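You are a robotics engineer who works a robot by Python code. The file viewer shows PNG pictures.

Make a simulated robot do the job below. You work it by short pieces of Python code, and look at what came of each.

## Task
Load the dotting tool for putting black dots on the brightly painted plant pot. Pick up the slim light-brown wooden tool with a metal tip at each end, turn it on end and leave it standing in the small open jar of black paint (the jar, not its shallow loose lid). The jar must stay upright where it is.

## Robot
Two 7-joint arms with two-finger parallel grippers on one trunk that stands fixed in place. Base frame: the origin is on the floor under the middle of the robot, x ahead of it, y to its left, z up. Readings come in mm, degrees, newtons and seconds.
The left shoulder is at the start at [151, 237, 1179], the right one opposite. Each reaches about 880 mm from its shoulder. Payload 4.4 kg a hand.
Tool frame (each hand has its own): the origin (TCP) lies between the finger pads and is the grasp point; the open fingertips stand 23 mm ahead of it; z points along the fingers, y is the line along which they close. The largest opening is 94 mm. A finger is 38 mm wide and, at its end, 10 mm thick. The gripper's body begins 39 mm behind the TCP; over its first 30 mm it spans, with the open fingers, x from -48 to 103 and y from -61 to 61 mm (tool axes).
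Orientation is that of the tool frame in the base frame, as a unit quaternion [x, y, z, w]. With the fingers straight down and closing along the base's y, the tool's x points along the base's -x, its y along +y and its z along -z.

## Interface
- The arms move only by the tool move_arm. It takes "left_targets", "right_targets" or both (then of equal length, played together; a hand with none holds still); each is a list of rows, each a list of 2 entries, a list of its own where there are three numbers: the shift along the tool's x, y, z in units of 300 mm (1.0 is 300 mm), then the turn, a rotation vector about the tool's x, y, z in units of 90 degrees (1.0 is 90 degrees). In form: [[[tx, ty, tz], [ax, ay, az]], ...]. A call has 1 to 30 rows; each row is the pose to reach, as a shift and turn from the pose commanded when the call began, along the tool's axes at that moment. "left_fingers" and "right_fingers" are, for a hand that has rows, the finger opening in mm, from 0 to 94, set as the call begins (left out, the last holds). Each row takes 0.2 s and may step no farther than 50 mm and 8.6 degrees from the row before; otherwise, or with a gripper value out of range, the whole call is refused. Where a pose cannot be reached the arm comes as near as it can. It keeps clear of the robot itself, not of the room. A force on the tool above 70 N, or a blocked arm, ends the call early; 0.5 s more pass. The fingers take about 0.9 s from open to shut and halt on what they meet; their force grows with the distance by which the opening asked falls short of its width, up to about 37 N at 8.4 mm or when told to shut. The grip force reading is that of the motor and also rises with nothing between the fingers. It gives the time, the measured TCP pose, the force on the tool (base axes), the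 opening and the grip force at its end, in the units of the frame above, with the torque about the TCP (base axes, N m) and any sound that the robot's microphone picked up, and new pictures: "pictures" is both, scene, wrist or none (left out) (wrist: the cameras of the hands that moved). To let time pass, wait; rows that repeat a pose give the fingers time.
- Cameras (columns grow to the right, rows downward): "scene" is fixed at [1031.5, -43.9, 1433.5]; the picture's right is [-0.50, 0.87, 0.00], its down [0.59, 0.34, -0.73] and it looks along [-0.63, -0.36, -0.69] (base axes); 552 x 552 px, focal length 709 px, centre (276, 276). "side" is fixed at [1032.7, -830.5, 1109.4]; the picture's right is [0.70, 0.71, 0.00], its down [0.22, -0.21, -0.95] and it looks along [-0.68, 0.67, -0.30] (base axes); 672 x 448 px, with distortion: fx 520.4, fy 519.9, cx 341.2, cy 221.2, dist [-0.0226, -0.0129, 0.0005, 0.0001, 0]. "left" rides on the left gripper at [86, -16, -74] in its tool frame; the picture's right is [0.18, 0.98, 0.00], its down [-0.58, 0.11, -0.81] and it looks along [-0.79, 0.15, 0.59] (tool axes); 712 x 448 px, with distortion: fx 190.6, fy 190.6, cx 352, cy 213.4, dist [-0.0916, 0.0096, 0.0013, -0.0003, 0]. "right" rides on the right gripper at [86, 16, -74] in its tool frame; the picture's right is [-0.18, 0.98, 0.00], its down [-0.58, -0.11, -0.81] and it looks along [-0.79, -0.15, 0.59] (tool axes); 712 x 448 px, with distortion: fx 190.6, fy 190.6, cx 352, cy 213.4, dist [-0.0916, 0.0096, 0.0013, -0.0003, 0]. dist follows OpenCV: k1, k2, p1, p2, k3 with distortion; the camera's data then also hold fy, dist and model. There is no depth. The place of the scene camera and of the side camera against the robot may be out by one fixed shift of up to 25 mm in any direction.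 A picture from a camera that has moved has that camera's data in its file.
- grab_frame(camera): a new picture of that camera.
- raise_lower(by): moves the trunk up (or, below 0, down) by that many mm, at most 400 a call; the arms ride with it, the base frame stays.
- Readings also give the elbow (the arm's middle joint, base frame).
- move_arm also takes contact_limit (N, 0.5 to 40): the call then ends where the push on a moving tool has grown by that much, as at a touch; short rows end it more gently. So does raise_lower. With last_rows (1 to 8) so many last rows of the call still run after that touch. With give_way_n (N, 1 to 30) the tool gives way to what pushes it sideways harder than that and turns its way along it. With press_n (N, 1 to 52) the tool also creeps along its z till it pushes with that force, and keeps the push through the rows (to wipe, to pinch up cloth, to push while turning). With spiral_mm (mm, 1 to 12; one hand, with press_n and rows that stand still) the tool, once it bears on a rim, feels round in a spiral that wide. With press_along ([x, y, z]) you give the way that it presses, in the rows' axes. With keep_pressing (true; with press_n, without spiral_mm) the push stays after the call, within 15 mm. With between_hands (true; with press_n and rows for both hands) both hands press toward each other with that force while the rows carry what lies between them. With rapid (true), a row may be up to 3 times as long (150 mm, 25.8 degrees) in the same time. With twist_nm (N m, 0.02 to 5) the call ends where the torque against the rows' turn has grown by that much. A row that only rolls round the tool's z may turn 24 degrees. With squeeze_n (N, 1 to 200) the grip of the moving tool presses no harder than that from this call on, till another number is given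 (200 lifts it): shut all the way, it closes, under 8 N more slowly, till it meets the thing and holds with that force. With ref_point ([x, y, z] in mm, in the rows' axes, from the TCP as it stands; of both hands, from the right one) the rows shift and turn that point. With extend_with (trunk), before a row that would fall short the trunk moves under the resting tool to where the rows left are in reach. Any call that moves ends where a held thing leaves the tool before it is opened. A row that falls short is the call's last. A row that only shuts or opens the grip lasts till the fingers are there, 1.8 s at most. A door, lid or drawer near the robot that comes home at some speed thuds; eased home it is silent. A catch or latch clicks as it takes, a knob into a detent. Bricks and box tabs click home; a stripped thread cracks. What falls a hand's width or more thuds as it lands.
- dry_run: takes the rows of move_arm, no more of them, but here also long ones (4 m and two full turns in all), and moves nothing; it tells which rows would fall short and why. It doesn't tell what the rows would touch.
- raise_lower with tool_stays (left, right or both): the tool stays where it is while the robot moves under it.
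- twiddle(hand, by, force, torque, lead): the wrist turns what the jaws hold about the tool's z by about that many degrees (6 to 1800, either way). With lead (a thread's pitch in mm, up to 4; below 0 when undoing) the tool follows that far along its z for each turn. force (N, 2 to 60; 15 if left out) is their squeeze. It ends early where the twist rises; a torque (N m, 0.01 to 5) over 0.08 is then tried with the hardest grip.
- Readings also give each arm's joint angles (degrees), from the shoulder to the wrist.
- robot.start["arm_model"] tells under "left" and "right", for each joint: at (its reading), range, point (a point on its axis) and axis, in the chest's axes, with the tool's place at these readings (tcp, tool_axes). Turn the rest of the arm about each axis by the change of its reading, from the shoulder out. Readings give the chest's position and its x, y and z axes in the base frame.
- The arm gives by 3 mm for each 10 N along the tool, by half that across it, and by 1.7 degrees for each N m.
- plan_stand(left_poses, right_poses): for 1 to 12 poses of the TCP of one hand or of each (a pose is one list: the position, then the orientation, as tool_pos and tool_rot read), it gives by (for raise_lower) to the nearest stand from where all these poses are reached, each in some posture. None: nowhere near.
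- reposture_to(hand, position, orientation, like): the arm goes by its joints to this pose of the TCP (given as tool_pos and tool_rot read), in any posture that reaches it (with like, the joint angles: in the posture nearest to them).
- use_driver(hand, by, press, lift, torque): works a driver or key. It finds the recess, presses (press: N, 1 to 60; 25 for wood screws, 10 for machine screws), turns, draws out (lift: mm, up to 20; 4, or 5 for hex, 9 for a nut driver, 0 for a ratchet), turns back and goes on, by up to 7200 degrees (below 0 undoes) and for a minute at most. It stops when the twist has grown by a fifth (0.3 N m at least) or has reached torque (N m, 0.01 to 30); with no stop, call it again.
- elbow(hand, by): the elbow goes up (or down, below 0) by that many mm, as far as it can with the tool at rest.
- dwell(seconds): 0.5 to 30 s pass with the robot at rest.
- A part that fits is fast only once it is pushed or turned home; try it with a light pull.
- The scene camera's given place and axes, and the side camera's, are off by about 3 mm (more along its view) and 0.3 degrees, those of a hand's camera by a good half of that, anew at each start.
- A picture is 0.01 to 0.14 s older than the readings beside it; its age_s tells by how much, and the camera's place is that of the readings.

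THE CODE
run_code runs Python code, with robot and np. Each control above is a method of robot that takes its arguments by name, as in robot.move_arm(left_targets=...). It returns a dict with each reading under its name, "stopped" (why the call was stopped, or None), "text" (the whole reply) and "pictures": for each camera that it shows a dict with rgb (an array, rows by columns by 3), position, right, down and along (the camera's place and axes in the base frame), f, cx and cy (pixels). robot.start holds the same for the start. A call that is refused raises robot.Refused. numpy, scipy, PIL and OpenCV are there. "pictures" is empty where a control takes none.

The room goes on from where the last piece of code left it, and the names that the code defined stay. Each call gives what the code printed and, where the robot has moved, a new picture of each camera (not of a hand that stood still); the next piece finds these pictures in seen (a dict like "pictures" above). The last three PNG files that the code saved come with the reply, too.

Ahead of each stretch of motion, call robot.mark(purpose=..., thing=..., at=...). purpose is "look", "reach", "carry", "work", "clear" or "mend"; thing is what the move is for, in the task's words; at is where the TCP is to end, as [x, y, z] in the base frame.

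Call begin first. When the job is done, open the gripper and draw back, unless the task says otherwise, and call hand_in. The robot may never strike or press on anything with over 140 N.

Request:
begin()

```text
The code runs in /workdir/runs/start0.
t: 0.0
left_tool_pos: [567.3, -94.9, 1044.6]
left_tool_rot: [0.0, 1.0, 0.0, 0.0]
left_contact_force: [-0.1, -0.2, -0.3]
left_wrist_torque: [-0.03, 0.01, 0.0]
left_finger_gap: 94.1
left_gripper_force: 0.0
left_joint angles: [98.5, 25.9, -62.0, 95.2, -95.2, 100.7, -91.7]
left_elbow: [526.1, 245.1, 1145.1]
right_tool_pos: [322.9, -461.9, 1015.1]
right_tool_rot: [0.001, 1.0, -0.001, 0.0]
right_contact_force: [-0.1, -0.8, 0.2]
right_wrist_torque: [0.0, 0.0, -0.01]
right_finger_gap: 94.2
right_gripper_force: 0.0
right_joint angles: [32.7, 146.6, -55.9, 143.3, 115.3, -34.3, 12.6]
right_elbow: [114.6, -478.6, 1454.2]
trunk travel left (down, up): [-175.0, 213.0]
chest position: [105.4, 1.7, 1166.9]
chest axes: [[0.9578, -0.0002, -0.2874], [0.0002, 1.0, 0.0], [0.2874, -0.0001, 0.9578]]
at 0 s; pictures: scene, right, left, side
```

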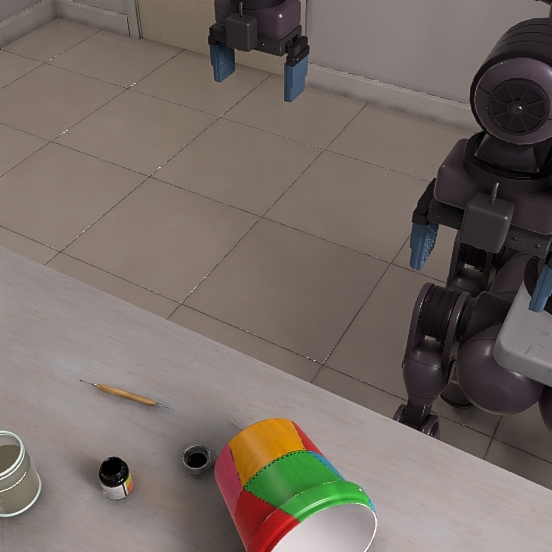

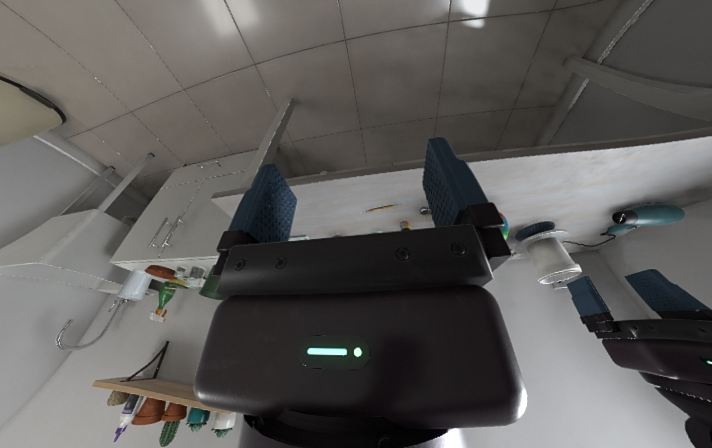

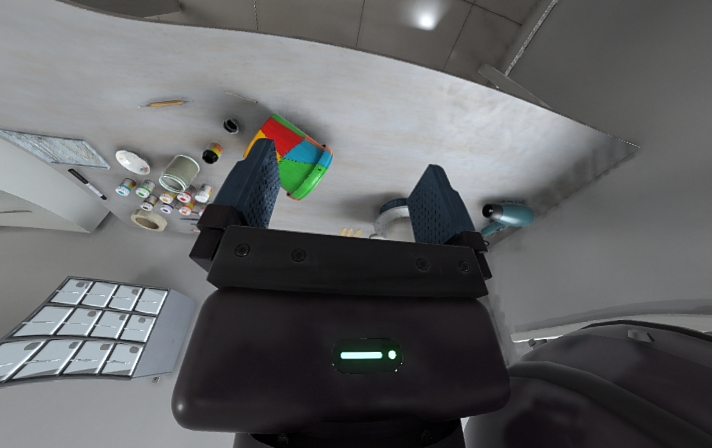

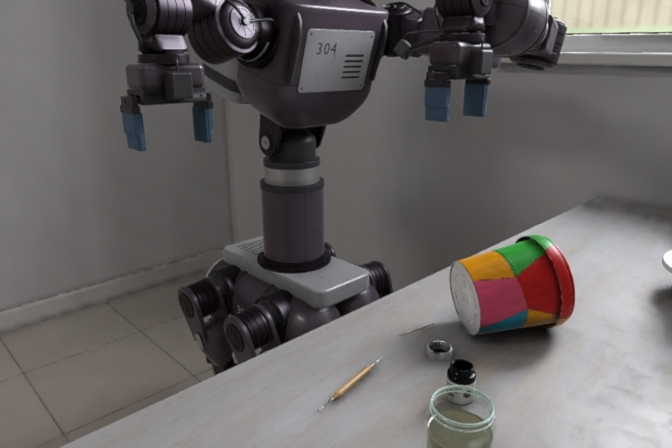

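```python
from PIL import Image
import cv2
S=robot.start
print(S.keys())
P=S['pictures']
for k,v in P.items():
    print(k,{a:b for a,b in v.items() if a!='rgb'})
print(S['arm_model'])
def crop(img,box,sc,name):
    im=Image.fromarray(img).crop(box); im=im.resize((im.width*sc,im.height*sc),Image.BICUBIC); im.save(name)
crop(P['scene']['rgb'],(0,350,280,552),4,'a.png')
crop(P['side']['rgb'],(300,300,520,448),5,'b.png')
crop(P['left']['rgb'],(90,70,290,240),5,'c.png')
```

```text
dict_keys(['stopped', 'text', 't', 'left_tool_pos', 'left_tool_rot', 'left_contact_force', 'left_wrist_torque', 'left_finger_gap', 'left_gripper_force', 'left_joint angles', 'left_elbow', 'right_tool_pos', 'right_tool_rot', 'right_contact_force', 'right_wrist_torque', 'right_finger_gap', 'right_gripper_force', 'right_joint angles', 'right_elbow', 'trunk travel left (down, up)', 'chest position', 'chest axes', 'pictures', 'arm_model'])
scene {'position': array([1031.5,  -43.9, 1433.5]), 'right': array([-0.4989,  0.8667,  0.    ]), 'down': array([ 0.5943,  0.3421, -0.7279]), 'along': array([-0.6308, -0.3631, -0.6857]), 'f': 709.4, 'cx': 276.0, 'cy': 276.0, 'age_s': 0.041}
right {'position': array([ 237.7, -446. , 1088.4]), 'right': array([1.843e-01, 9.829e-01, 6.000e-04]), 'down': array([ 0.5812, -0.1095,  0.8063]), 'along': array([ 0.7927, -0.1483, -0.5914]), 'f': 190.6, 'cx': 352.0, 'cy': 213.4, 'fy': 190.6, 'dist': array([-0.0916,  0.0096,  0.0013, -0.0003,  0.    ]), 'model': 'radial', 'age_s': 0.033}
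left {'position': array([ 480.6, -111. , 1120.4]), 'right': array([-0.1838,  0.983 ,  0.0018]), 'down': array([0.5808, 0.1071, 0.807 ]), 'along': array([ 0.793 ,  0.1494, -0.5906]), 'f': 190.6, 'cx': 352.0, 'cy': 213.4, 'fy': 190.6, 'dist': array([-0.0916,  0.0096,  0.0013, -0.0003,  0.    ]), 'model': 'radial', 'age_s': 0.015}
side {'position': array([1032.7, -830.5, 1109.4]), 'right': array([0.7002, 0.7139, 0.    ]), 'down': array([ 0.2173, -0.2131, -0.9525]), 'along': array([-0.68  ,  0.667 , -0.3044]), 'f': 520.4, 'cx': 341.2, 'cy': 221.2, 'fy': 519.9, 'dist': array([-0.0226, -0.0129,  0.0005,  0.0001,  0.    ]), 'model': 'radial', 'age_s': 0.019}
{'left': {'at': [98.47, 25.92, -62.04, 95.18, -95.16, 100.71, -91.71], 'range': [[-66.0, 170.0], [-23.0, 147.0], [-147.0, 147.0], [2.0, 144.0], [-164.0, 164.0], [-115.0, 115.0], [-172.0, 172.0]], 'point': [[20.0, 170.8, 0.0], [41.6, 237.4, 24.0], [151.4, 248.8, 44.6], [409.6, 244.6, 99.3], [437.9, 136.4, 126.3], [432.0, -94.4, 170.2], [447.8, -94.4, 117.5]], 'axis': [[0.0, -0.9553, -0.2955], [-0.1474, -0.2923, 0.9449], [-0.9776, -0.1021, -0.184], [0.2006, -0.1877, -0.9615], [0.025, 0.9821, -0.1865], [0.9574, 0.0302, 0.2873], [-0.2874, 0.0, 0.9578]], 'slides': [False, False, False, False, False, False, False], 'tcp': [478.6, -94.4, 15.0], 'tool_axes': [[-0.9578, -0.0004, -0.2874], [-0.0004, 1.0, -0.0001], [0.2874, 0.0, -0.9578]]}, 'right': {'at': [32.75, 146.65, -55.94, 143.35, 115.26, -34.26, 12.64], 'range': [[-66.0, 170.0], [-23.0, 147.0], [-147.0, 147.0], [2.0, 144.0], [-164.0, 164.0], [-115.0, 115.0], [-172.0, 172.0]], 'point': [[20.0, -170.8, 0.0], [31.8, -243.8, 3.3], [-6.8, -308.9, 86.3], [-71.0, -478.9, 277.8], [27.7, -490.8, 219.9], [207.2, -461.8, 70.9], [223.0, -461.8, 18.2]], 'axis': [[0.0, -0.9553, 0.2955], [-0.8411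, -0.1599, -0.5168], [-0.3438, -0.5796, 0.7388], [0.4628, 0.58, 0.6704], [0.7636, 0.1233, -0.6338], [0.2097, -0.9757, 0.0629], [0.2873, 0.0, -0.9578]], 'slides': [False, False, False, False, False, False, False], 'tcp': [253.7, -461.8, -84.2], 'tool_axes': [[-0.9578, -0.0002, -0.2873], [-0.0002, 1.0, 0.0], [0.2873, 0.0, -0.9578]]}}
at 0 s; pictures: a.png, b.png, c.png
```

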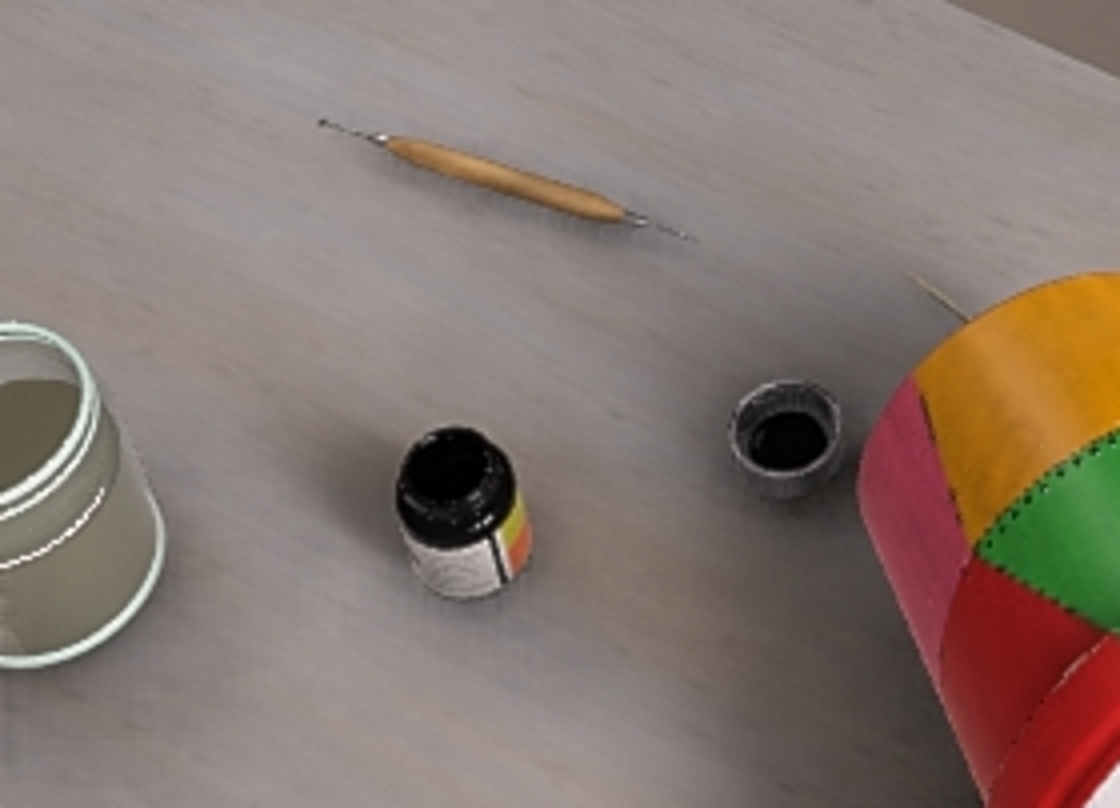

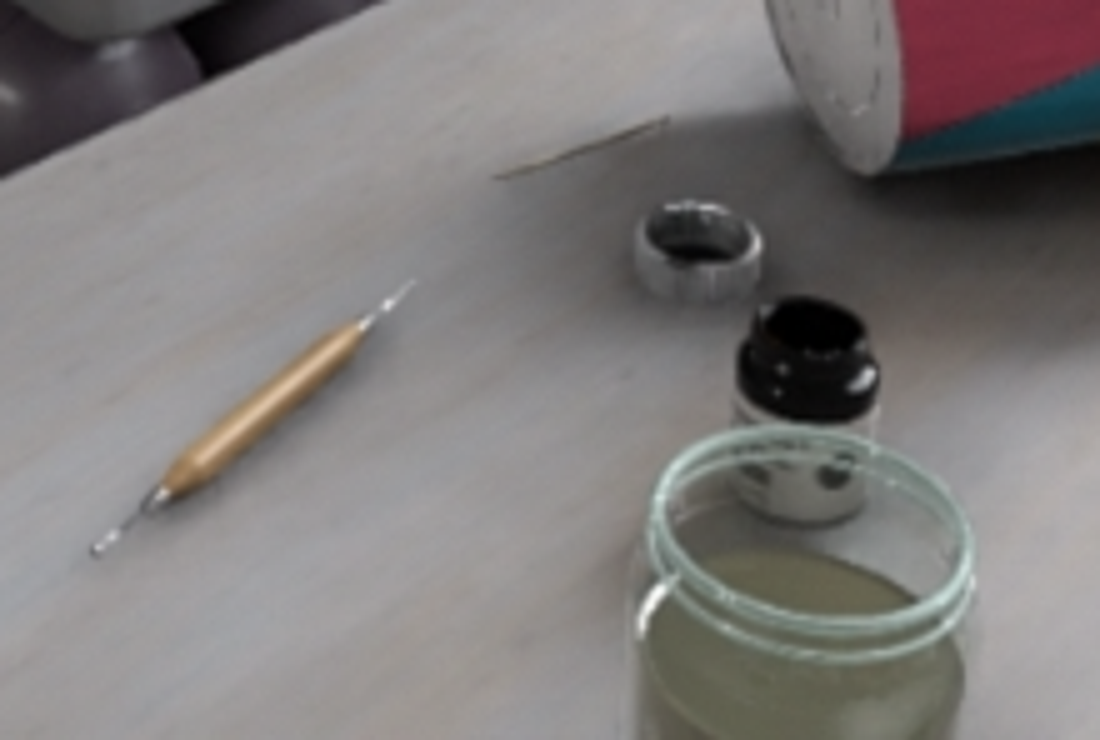

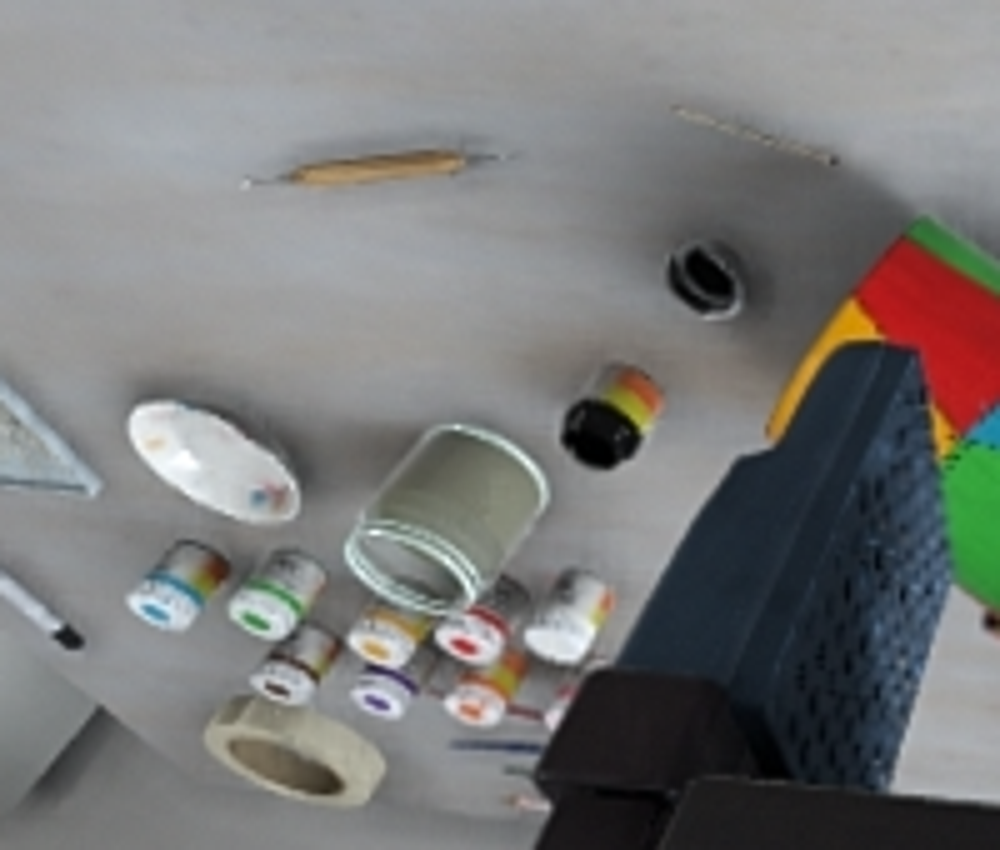

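```python
def ray(c,uv):
    f=c['f'];fy=c.get('fy',f)
    K=np.array([[f,0,c['cx']],[0,fy,c['cy']],[0,0,1.]])
    d=np.array(c.get('dist',np.zeros(5)),float)
    p=cv2.undistortPointsIter(np.array([[uv]],float),K,d,None,None,(cv2.TERM_CRITERIA_COUNT|cv2.TERM_CRITERIA_EPS,100,1e-9))[0,0]
    v=p[0]*np.array(c['right'])+p[1]*np.array(c['down'])+np.array(c['along'])
    return np.array(c['position'],float),v/np.linalg.norm(v)
def proj(c,X):
    X=np.atleast_2d(np.array(X,float))-c['position']
    Xc=np.stack([X@c['right'],X@c['down'],X@c['along']],1)
    f=c['f'];fy=c.get('fy',f)
    K=np.array([[f,0,c['cx']],[0,fy,c['cy']],[0,0,1.]])
    d=np.array(c.get('dist',np.zeros(5)),float)
    return cv2.projectPoints(Xc,np.zeros(3),np.zeros(3),K,d)[0][:,0]
def tri(rs):
    A=np.zeros((3,3));b=np.zeros(3)
    for o,v in rs:
        M=np.eye(3)-np.outer(v,v);A+=M;b+=M@o
    X=np.linalg.solve(A,b)
    return X,[round(float(np.linalg.norm(np.cross(X-o,v))),1) for o,v in rs]
def onz(c,uv,z):
    o,v=ray(c,uv);return o+v*(z-o[2])/v[2]
np.set_printoptions(precision=1,suppress=True)
sc=lambda x,y:(x/4-.5,350+y/4-.5)
sd=lambda x,y:(300+x/5-.5,300+y/5-.5)
lf=lambda x,y:(90+x/5-.5,70+y/5-.5)
pts={'A':(sc(322,123),sd(96,550),lf(246,184)),
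'B':(sc(697,240),sd(414,283),lf(515,156)),
'woodA':(sc(388,142),sd(165,490),lf(290,178)),
'woodB':(sc(625,217),sd(362,327),lf(466,159)),
'jar':(sc(452,463),sd(812,323),lf(598,440)),
'lid':(sc(786,427),sd(700,233),lf(703,281)),
'pick':(sc(910,274),sd(496,178),lf(674,109))}
for k,(a,b,c) in pts.items():
    ra,rb,rc=ray(P['scene'],a),ray(P['side'],b),ray(P['left'],c)
    print(k,tri([ra,rb]),tri([ra,rc]),tri([rb,rc]),tri([ra,rb,rc]))
crop(P['right']['rgb'],(340,180,460,250),8,'a.png')
crop(P['side']['rgb'],(100,50,240,170),7,'b.png')
crop(P['scene']['rgb'],(190,0,330,120),7,'c.png')
```

```text
A (array([ 681.8, -520.6,  748.8]), [0.6, 0.6]) (array([ 688.4, -509.4,  757.8]), [4.5, 4.5]) (array([ 688.9, -518.1,  748.9]), [6.4, 6.4]) (array([ 686.6, -517.5,  750.5]), [4.1, 5.1, 8.2])
B (array([ 661.4, -395.2,  750.2]), [1.1, 1.1]) (array([ 667.1, -386.2,  758.9]), [4.6, 4.6]) (array([ 667.1, -391.5,  749.4]), [5.9, 5.9]) (array([ 665.3, -392. ,  751.6]), [4.3, 4.6, 7.8])
woodA (array([ 678.4, -497.2,  750.4]), [0.8, 0.8]) (array([ 684.1, -487.4,  758.2]), [4.4, 4.4]) (array([ 684.5, -494.5,  749.8]), [5.8, 5.8]) (array([ 682.5, -494.3,  751.6]), [4.1, 4.5, 7.5])
woodB (array([ 665.1, -418.6,  749.9]), [1.1, 1.1]) (array([ 670.7, -408.9,  757.7]), [5.4, 5.4]) (array([ 670.5, -413.9,  748.3]), [6.3, 6.3]) (array([ 668.9, -414.9,  750.7]), [4.8, 4.7, 8.5])
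jar (array([ 770.8, -389.6,  787.2]), [1.6, 1.6]) (array([ 774.8, -378.3,  794.6]), [7.2, 7.2]) (array([ 774.9, -380.4,  784.5]), [7.1, 7.1]) (array([ 773.8, -383.7,  787.6]), [6.5, 5.3, 10.1])
lid (array([ 703.9, -333.9,  756.9]), [1.4, 1.4]) (array([ 708.8, -323.7,  765.8]), [6.4, 6.4]) (array([ 708.5, -326.3,  755.1]), [7.1, 7.1]) (array([ 707.3, -328.8,  758. ]), [5.7, 5.4, 9.6])
pick (array([ 638.9, -336. ,  746.9]), [1.4, 1.4]) (array([ 645.2, -324. ,  755.3]), [8.4, 8.4]) (array([ 643.3, -326.4,  743.2]), [8.4, 8.4]) (array([ 642.5, -329.9,  746.8]), [7.2, 5.9, 11.8])
at 0 s; pictures: a.png, b.png, c.png
```

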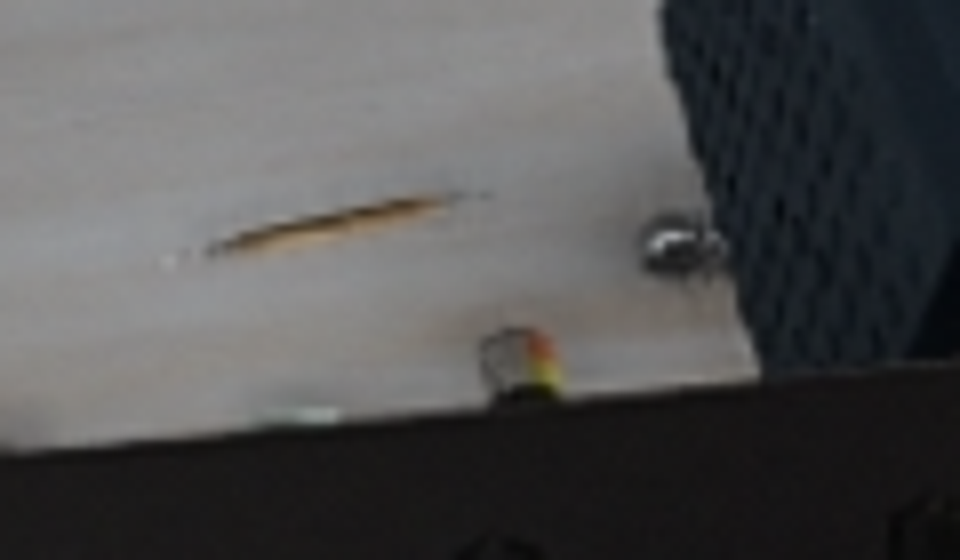

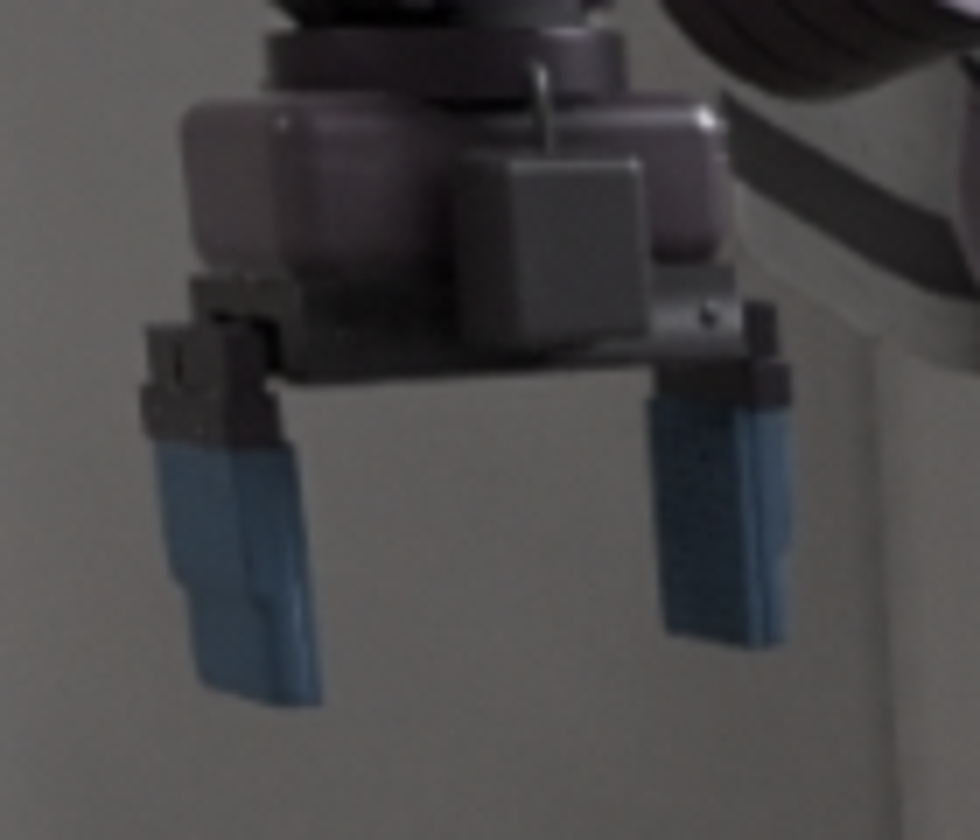

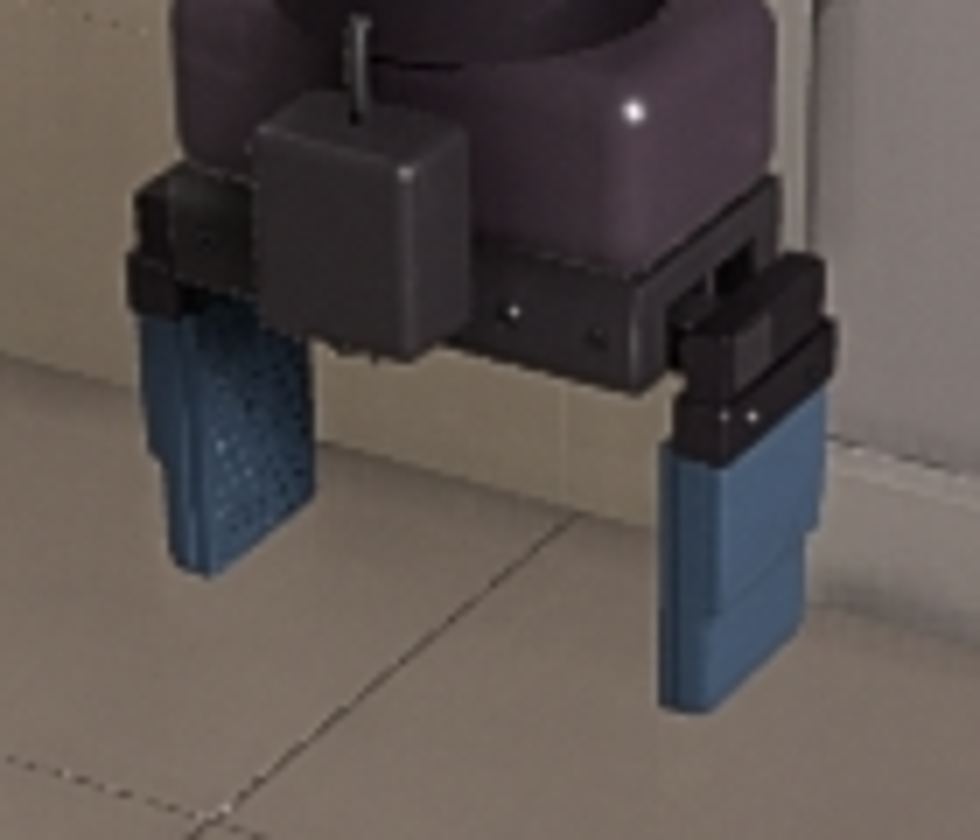

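```python
from scipy.spatial.transform import Rotation as Rot
from PIL import ImageDraw
def overlay(c,box,s,Xs,name,col=(255,0,0)):
    im=Image.fromarray(c['rgb']).crop(box); im=im.resize((im.width*s,im.height*s),Image.BICUBIC)
    d=ImageDraw.Draw(im)
    if len(Xs):
      for u,v in proj(c,Xs):
        x=(u+.5-box[0])*s;y=(v+.5-box[1])*s
        d.ellipse([x-3,y-3,x+3,y+3],outline=col)
    im.save(name);return im
def tips(S,h):
    R=Rot.from_quat(S[h+'_tool_rot']).as_matrix();p=np.array(S[h+'_tool_pos']);g=S[h+'_finger_gap']/2
    return [p+R@np.array([x,y,23]) for x in(-19,19) for y in(-g,g,-g-10,g+10)]
T=tips(S,'right')+tips(S,'left')
a=overlay(P['side'],(110,90,230,160),8,T,'t.png');b=overlay(P['side'],(400,60,520,130),8,T,'t.png')
im=Image.new('RGB',(960,1120));im.paste(a,(0,0));im.paste(b,(0,560));im.save('a.png')
overlay(P['scene'],(190,20,330,120),7,T,'b.png')
overlay(P['scene'],(400,200,552,330),7,T,'c.png')
import os;os.remove('t.png')
```

```text
at 0 s; pictures: a.png, b.png, c.png
```

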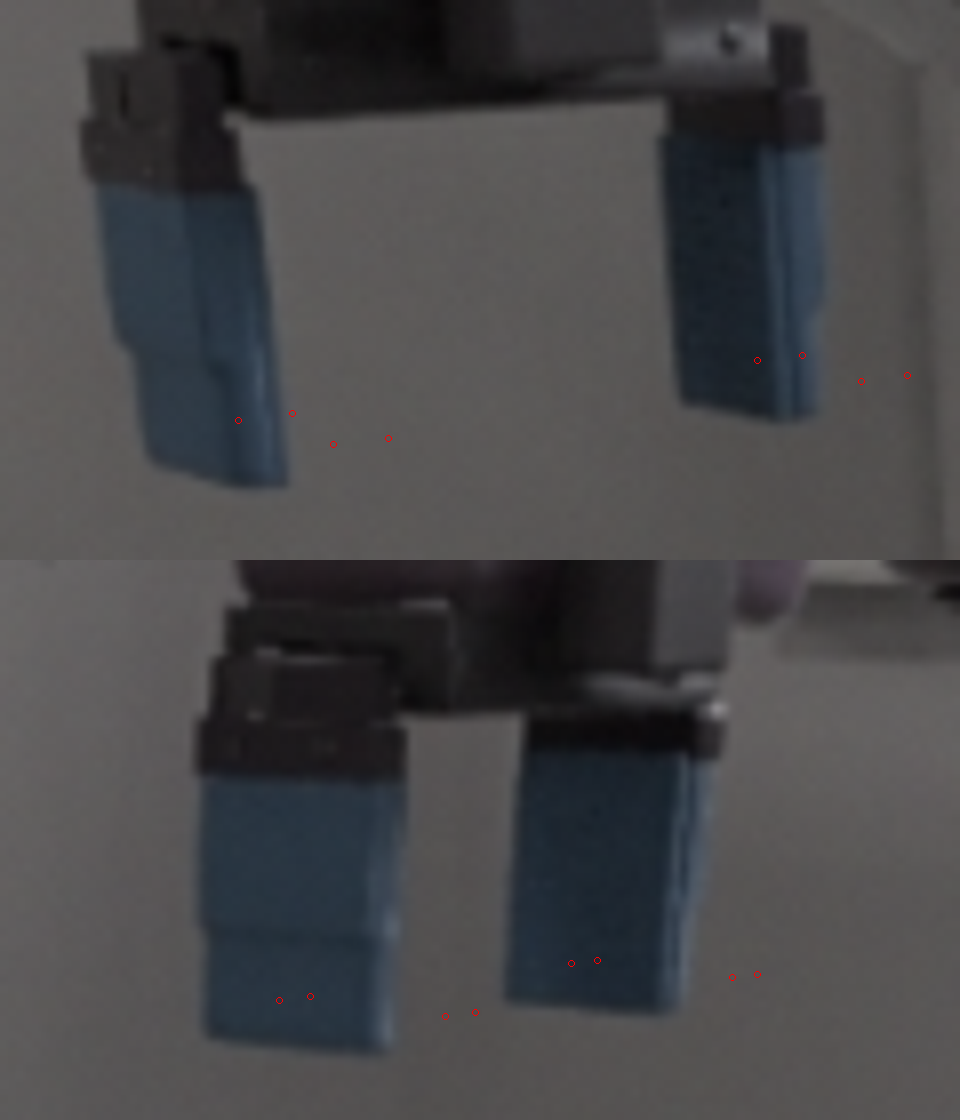

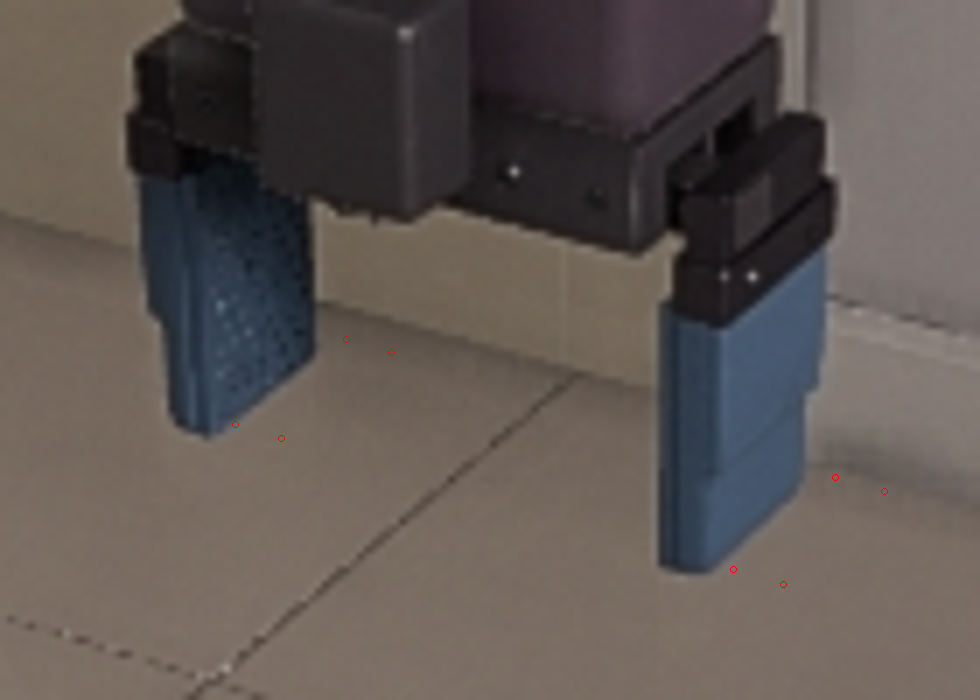

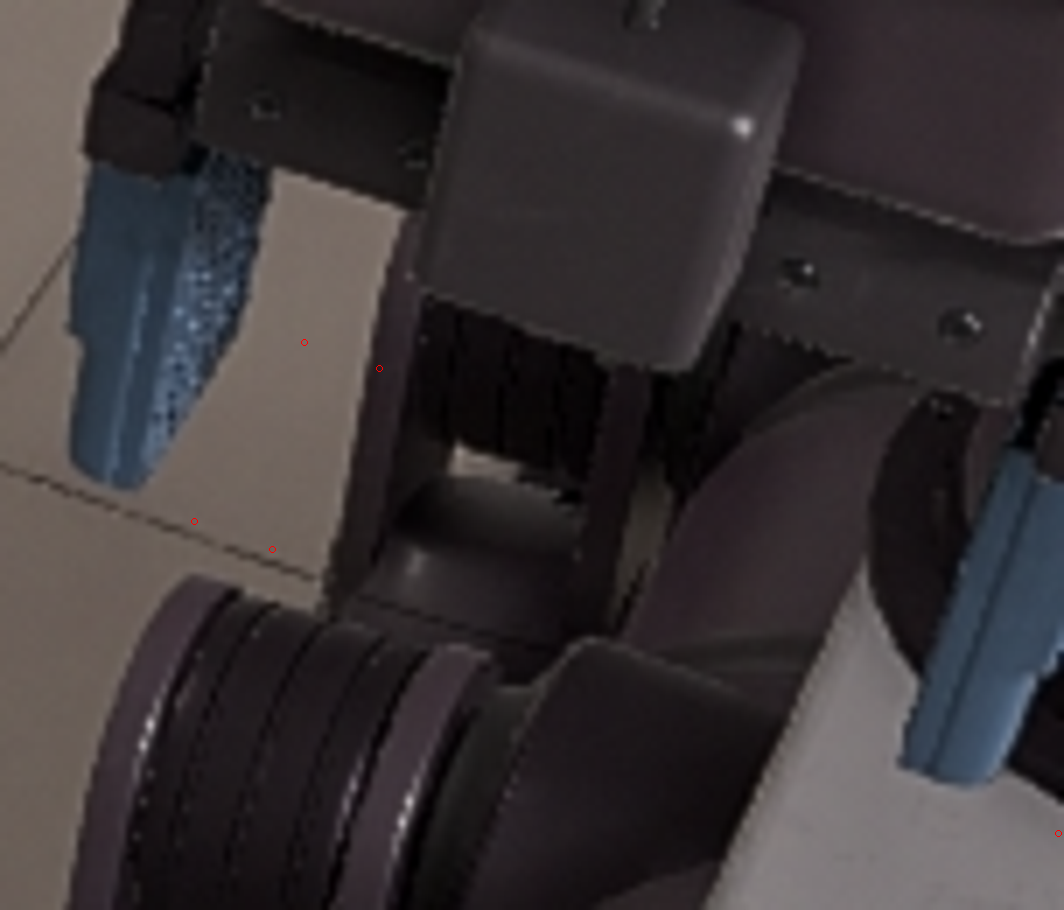

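```python
from scipy.optimize import least_squares
def tipc(S,h,sg):
    R=Rot.from_quat(S[h+'_tool_rot']).as_matrix();p=np.array(S[h+'_tool_pos']);g=S[h+'_finger_gap']/2
    return p+R@np.array([0,sg*(g+5),23])
def px(box,s,x,y): return (box[0]+x/s-.5,box[1]+y/s-.5)
known=[('side',tipc(S,'right',-1),px((110,90),8,219.5,472)),('side',tipc(S,'right',1),px((110,90),8,751,408)),
('side',tipc(S,'left',-1),px((400,60),8,300,1042.5-560)),('side',tipc(S,'left',1),px((400,60),8,593.5,1005-560)),
('scene',tipc(S,'right',-1),px((190,20),7,242.5,390)),('scene',tipc(S,'right',1),px((190,20),7,732.5,531.5)),
('scene',tipc(S,'left',-1),px((400,200),7,155,397))]
obs=[]
for k,(a,b,c) in pts.items():
    obs+= [(k,'scene',a),(k,'side',b),(k,'left',c)]
rt=lambda x,y:px((340,180),8,x,y)
obs+=[('A','right',rt(168,262)),('woodA','right',rt(225,247)),('woodB','right',rt(447,201))]
def adj(c,dp,dr):
    R=Rot.from_rotvec(np.radians(dr)).as_matrix();c=dict(c)
    c['position']=c['position']+dp
    for k in('right','down','along'):c[k]=R@c[k]
    return c
names=list(pts);cams=['scene','side','left','right']
def unpack(x):
    sh=x[:3];C={}
    for i,k in enumerate(cams):
        e=x[3+6*i:9+6*i];C[k]=adj(P[k],e[:3]+(sh if i<2 else 0),e[3:])
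    X={k:x[27+3*i:30+3*i] for i,k in enumerate(names)}
    return sh,C,X
def res(x):
    sh,C,X=unpack(x);r=list(sh/20)
    for i in range(4):
        e=x[3+6*i:9+6*i];s=1 if i<2 else .6
        r+=list(e[:3]/(2.2*s))+list(e[3:]/(.2*s))
    for k,Xk,uv in known:r+=list((proj(C[k],Xk)[0]-uv)/.7)
    for n,k,uv in obs:r+=list((proj(C[k],X[n])[0]-uv)/.6)
    return np.array(r)
x0=np.concatenate([np.zeros(27)]+[tri([ray(P['scene'],pts[k][0]),ray(P['side'],pts[k][1])])[0] for k in names])
sol=least_squares(res,x0);sh,C,X=unpack(sol.x)
print(sh,sol.cost,sol.x[3:27].reshape(4,6).round(2).tolist())
cov=np.sqrt(np.diag(np.linalg.inv(sol.jac.T@sol.jac)))
for i,k in enumerate(names):print(k,X[k],cov[27+3*i:30+3*i])
print(np.linalg.norm(X['A']-X['B']),np.linalg.norm(X['woodA']-X['woodB']))
crop(P['scene']['rgb'],(85,445,145,510),14,'a.png')
crop(P['side']['rgb'],(430,350,495,415),14,'b.png')
crop(P['scene']['rgb'],(70,365,185,425),10,'c.png')
```

```text
[ 8.3 17.4  7.5] 18.257373458968168 [[2.12, 1.92, 1.13, -0.07, 0.03, -0.17], [-2.02, -1.71, -1.04, -0.04, 0.06, 0.04], [-0.43, 0.19, -0.56, 0.07, 0.02, -0.01], [0.73, 0.2, 0.94, 0.01, -0.09, 0.01]]
A [ 687.7 -504.5  754.4] [1.1 0.9 1.1]
B [ 666.9 -379.1  755.6] [1.  0.9 1.1]
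woodA [ 683.8 -481.3  755.5] [1.1 0.9 1.1]
woodB [ 670.5 -402.2  754.9] [1.  0.9 1. ]
jar [ 776.5 -372.8  791.6] [1.1 1.  1.1]
lid [ 709.5 -317.1  761.7] [1.1 0.9 1.1]
pick [ 644.5 -318.   751.5] [1.  0.9 1.1]
127.0758397103059 80.27070040127593
at 0 s; pictures: a.png, b.png, c.png
```

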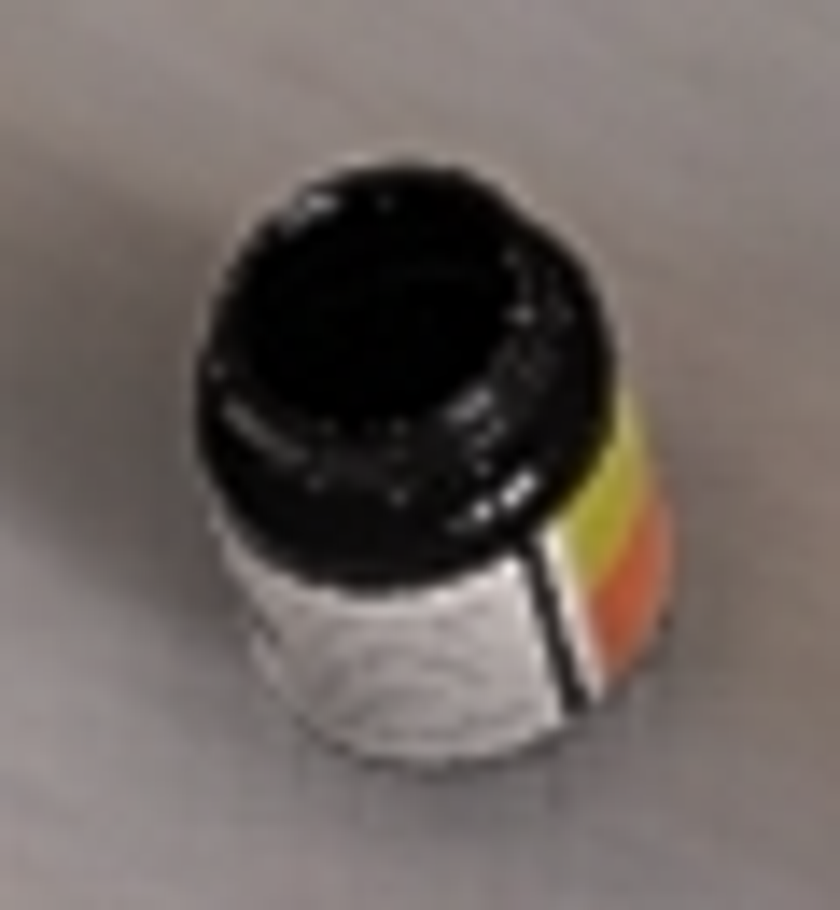

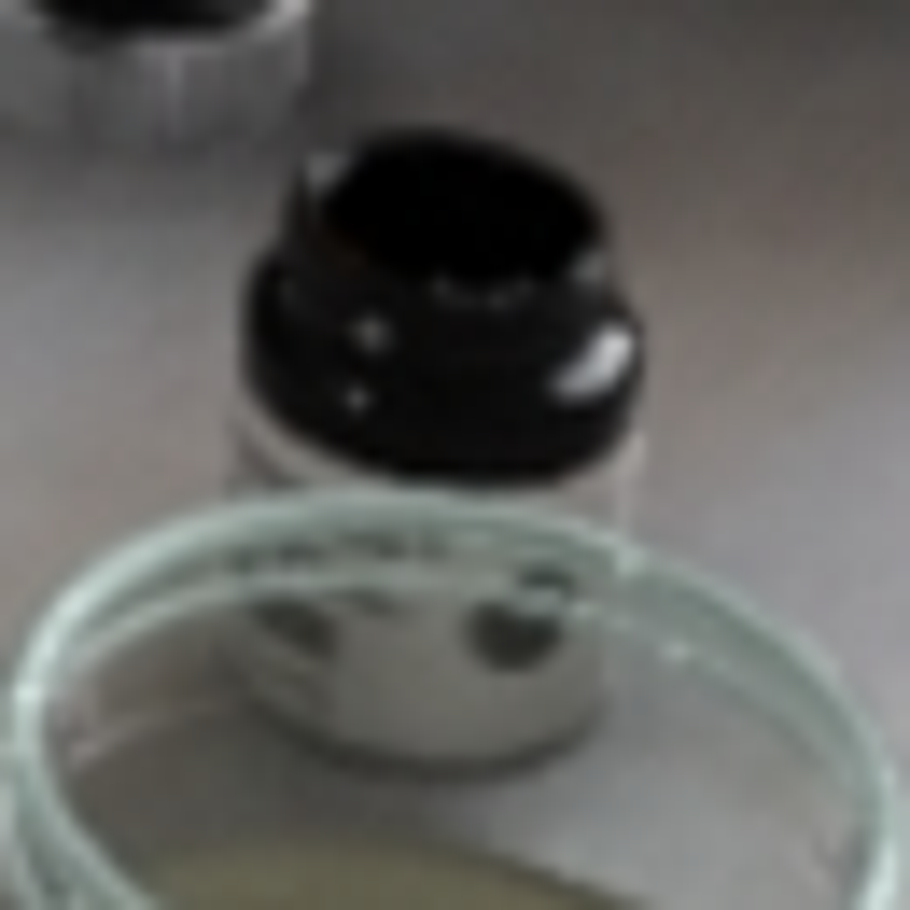

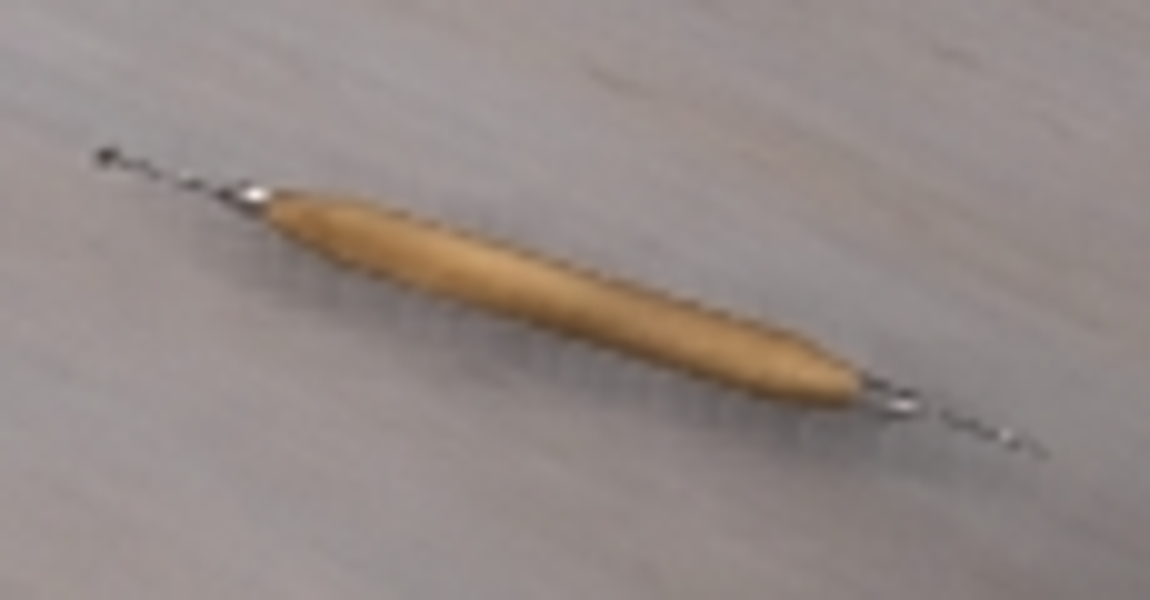

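```python
print('glass rim',tri([ray(C['side'],sd(812,528)),ray(C['left'],lf(412,567))]))
print('glass edges',onz(C['side'],sd(650,520),835),onz(C['side'],sd(973,545),835))
print('pot foot',onz(C['side'],(475,335),750))
print('pot top of base',tri([ray(C['side'],(456,261)),ray(C['scene'],(243,430))]))
print('edge',onz(C['scene'],(0,246),750),onz(C['scene'],(552,482),750))
def circ(c,r,n=24): return [np.array(c)+r*np.array([np.cos(t),np.sin(t),0]) for t in np.linspace(0,2*np.pi,n,endpoint=False)]
J=X['jar'].copy()
cc=circ(J,12.5)+circ([J[0],J[1],750],16.5)
a=overlay(C['scene'],(85,445,145,510),10,cc,'a.png');b=overlay(C['side'],(430,350,495,415),10,cc,'a.png')
im=Image.new('RGB',(1250,650));im.paste(a,(0,0));im.paste(b,(600,0));im.save('a.png')

from scipy.spatial.transform import Slerp
def rows(p0,R0,poses):
    return [[list(R0.inv().apply(p-p0)/300),list((R0.inv()*R).as_rotvec(degrees=True)/90)] for p,R in poses]
def frame(x,z):
    x=np.array(x,float);z=np.array(z,float);z/=np.linalg.norm(z);x=x-z*(x@z);x/=np.linalg.norm(x)
    return Rot.from_matrix(np.stack([x,np.cross(z,x),z],1))
u=X['B']-X['A'];u[2]=0;u/=np.linalg.norm(u)
mid=(X['woodA']+X['woodB'])/2
Rg=frame(u,[0,0,-1]);pg=mid+12*u;pg[2]=774.3
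def Rfin(yaw,pitch):
    y,p=np.radians([yaw,pitch]);return frame([0,0,1],[np.cos(y)*np.cos(p),np.sin(y)*np.cos(p),-np.sin(p)])
tipT=np.array([-75.5,0,19.3])
p0=np.array(S['right_tool_pos']);R0=Rot.from_quat(S['right_tool_rot'])
for yaw in (25,40,55):
    Rf=Rfin(yaw,6)
    pf=np.array([J[0],J[1],754])-Rf.apply(tipT)
    poses=[(pg+[0,0,70],Rg),(pg,Rg),(pg+[0,0,50],Rg),(pf+[0,0,60],Rf),(pf,Rf),(pf-Rf.apply([0,0,70])+[0,0,30],Rf)]
    r=robot.dry_run(right_targets=rows(p0,R0,poses));print(yaw,pf,r['text'])
```

```text
glass rim (array([ 836.8, -469.6,  822. ]), [0.9, 0.9])
glass edges [ 825.8 -501.8  835. ] [ 867.9 -468.8  835. ]
pot foot [ 716.3 -242.3  750. ]
pot top of base (array([ 696.4, -258.7,  852.2]), [8.7, 8.7])
edge [ 550.4 -780.7  750. ] [538.4  32.7 750. ]
25 [ 766.3 -377.6  831.1] every row is in reach
40 [ 767.9 -380.1  831.1] every row is in reach
55 [ 770.  -382.1  831.1] every row is in reach
at 0 s; pictures: scene, side, a.png
```

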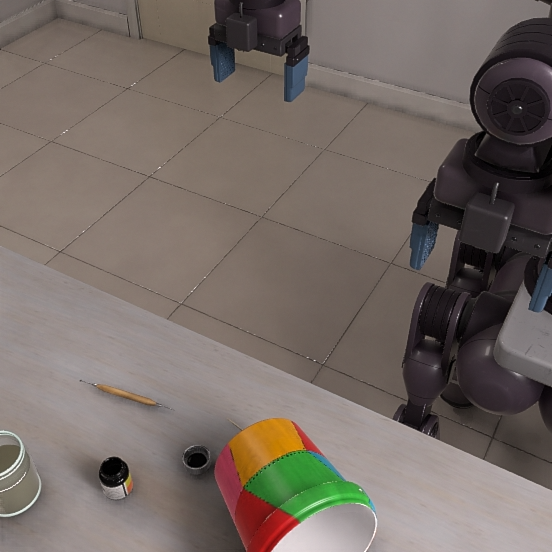

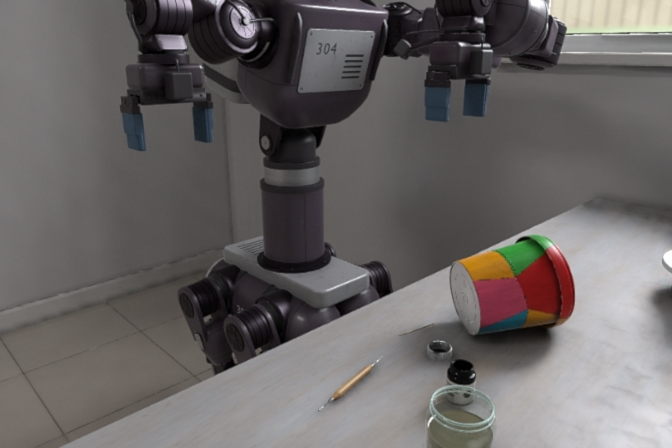

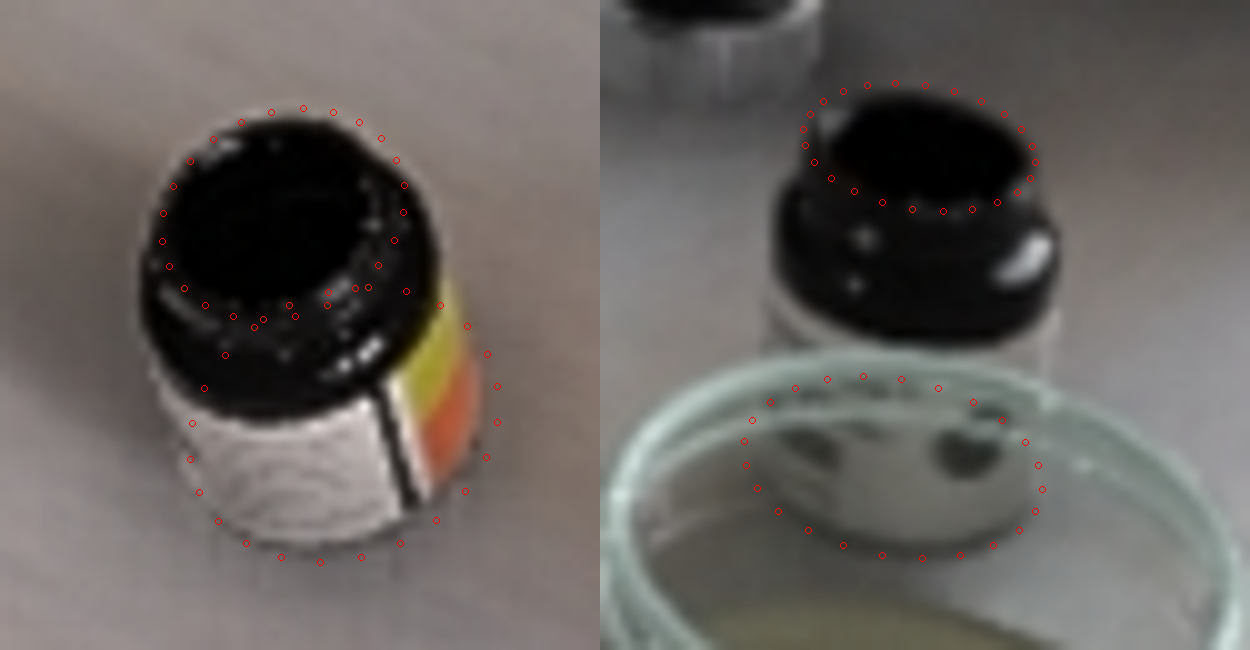

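```python
def ease(t): return t*t*(3-2*t)
def bez(cp,t):
    cp=[np.array(c,float) for c in cp]
    while len(cp)>1: cp=[a*(1-t)+b*t for a,b in zip(cp[:-1],cp[1:])]
    return cp[0]
def path(cp,Ra,Rb,n,rs=0,re=1):
    sl=Slerp([0,1],Rot.concatenate([Ra,Rb]))
    return [(bez(cp,ease(i/n)),sl(ease(np.clip((i/n-rs)/(re-rs),0,1)))) for i in range(1,n+1)]
def steps(p,R,poses):
    ds=[];da=[]
    for q,Q in poses:
        ds.append(np.linalg.norm(q-p));da.append(np.degrees((R.inv()*Q).magnitude()));p,R=q,Q
    return max(ds),max(da)
cur=[p0,R0]
def go(poses,**kw):
    r=robot.move_arm(right_targets=rows(cur[0],cur[1],poses),**kw)
    if r['stopped']: cur[:]=[np.array(r['right_tool_pos']),Rot.from_quat(r['right_tool_rot'])]
    else: cur[:]=list(poses[-1])
    print('stopped:',r['stopped']);print('\n'.join(l for l in r['text'].split('\n') if not l.startswith('left')))
    print('aim',poses[-1][0],'rot err',(poses[-1][1].inv()*Rot.from_quat(r['right_tool_rot'])).as_rotvec(degrees=True))
    return r
pre=pg+[0,0,40]
ps=path([p0,pre+[-40,0,130],pre],R0,Rg,18,0,.9)
print(steps(p0,R0,ps))
d=robot.dry_run(right_targets=rows(p0,R0,ps));print(d['text'])
if 'every row' in d['text']:
    robot.mark(purpose='reach',thing='slim light-brown wooden dotting tool',at=[float(v) for v in pg])
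    r1=go(ps,right_fingers=40)
```

```text
(np.float64(38.18993682069628), np.float64(7.424249958869591))
every row is in reach
stopped: None
t: 4.1
right_tool_pos: [675.5, -429.1, 813.9]
right_tool_rot: [0.647, 0.762, 0.002, 0.0]
right_contact_force: [-0.1, 0.4, 0.5]
right_wrist_torque: [-0.03, 0.0, 0.0]
right_finger_gap: 40.4
right_gripper_force: 0.1
right_joint angles: [51.1, 61.6, -37.4, 79.3, 69.0, -83.7, 101.9]
right_elbow: [341.9, -526.0, 1024.5]
right joints allow a turn about the tool's z of: [70.0, -270.0]
trunk travel left (down, up): [-175.0, 213.0]
chest position: [105.4, 1.7, 1166.9]
chest axes: [[0.9578, 0.0, -0.2873], [0.0, 1.0, 0.0], [0.2873, 0.0, 0.9578]]
aim [ 675.2 -429.9  814.3] rot err [-0.2  0.1  0.1]
at 4 s; pictures: scene, right, side
```

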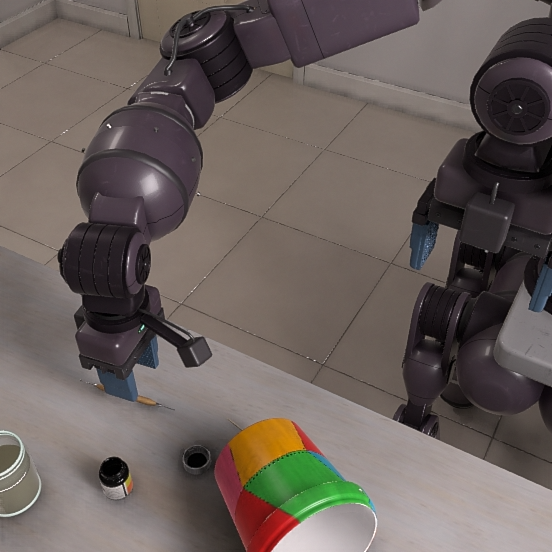

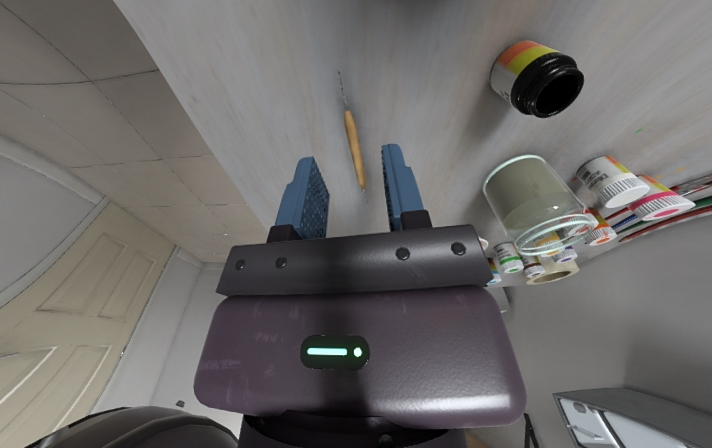

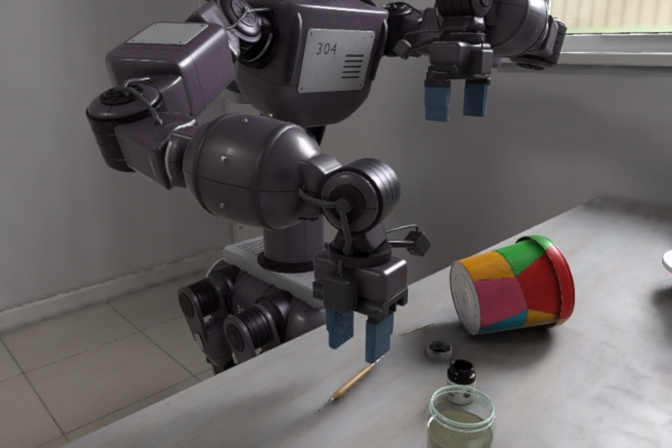

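```python
V1=dict(seen)
T=tips(r1,'right')
pp=[X[k] for k in('A','B','woodA','woodB')]
overlay(V1['right'],(270,50,440,230),6,pp+T,'a.png')
overlay(V1['right'],(470,25,600,130),8,circ(J,11.7)+circ([J[0],J[1],750],15.5),'b.png')
a=overlay(C['side']|{'rgb':V1['side']['rgb']},(305,300,405,420),6,pp+T,'c.png');b=overlay(C['scene']|{'rgb':V1['scene']['rgb']},(70,310,185,430),6,pp+T,'c.png')
im=Image.new('RGB',(1290,720));im.paste(a,(0,0));im.paste(b,(600,0));im.save('c.png')
```

```text
at 4 s; pictures: a.png, b.png, c.png
```

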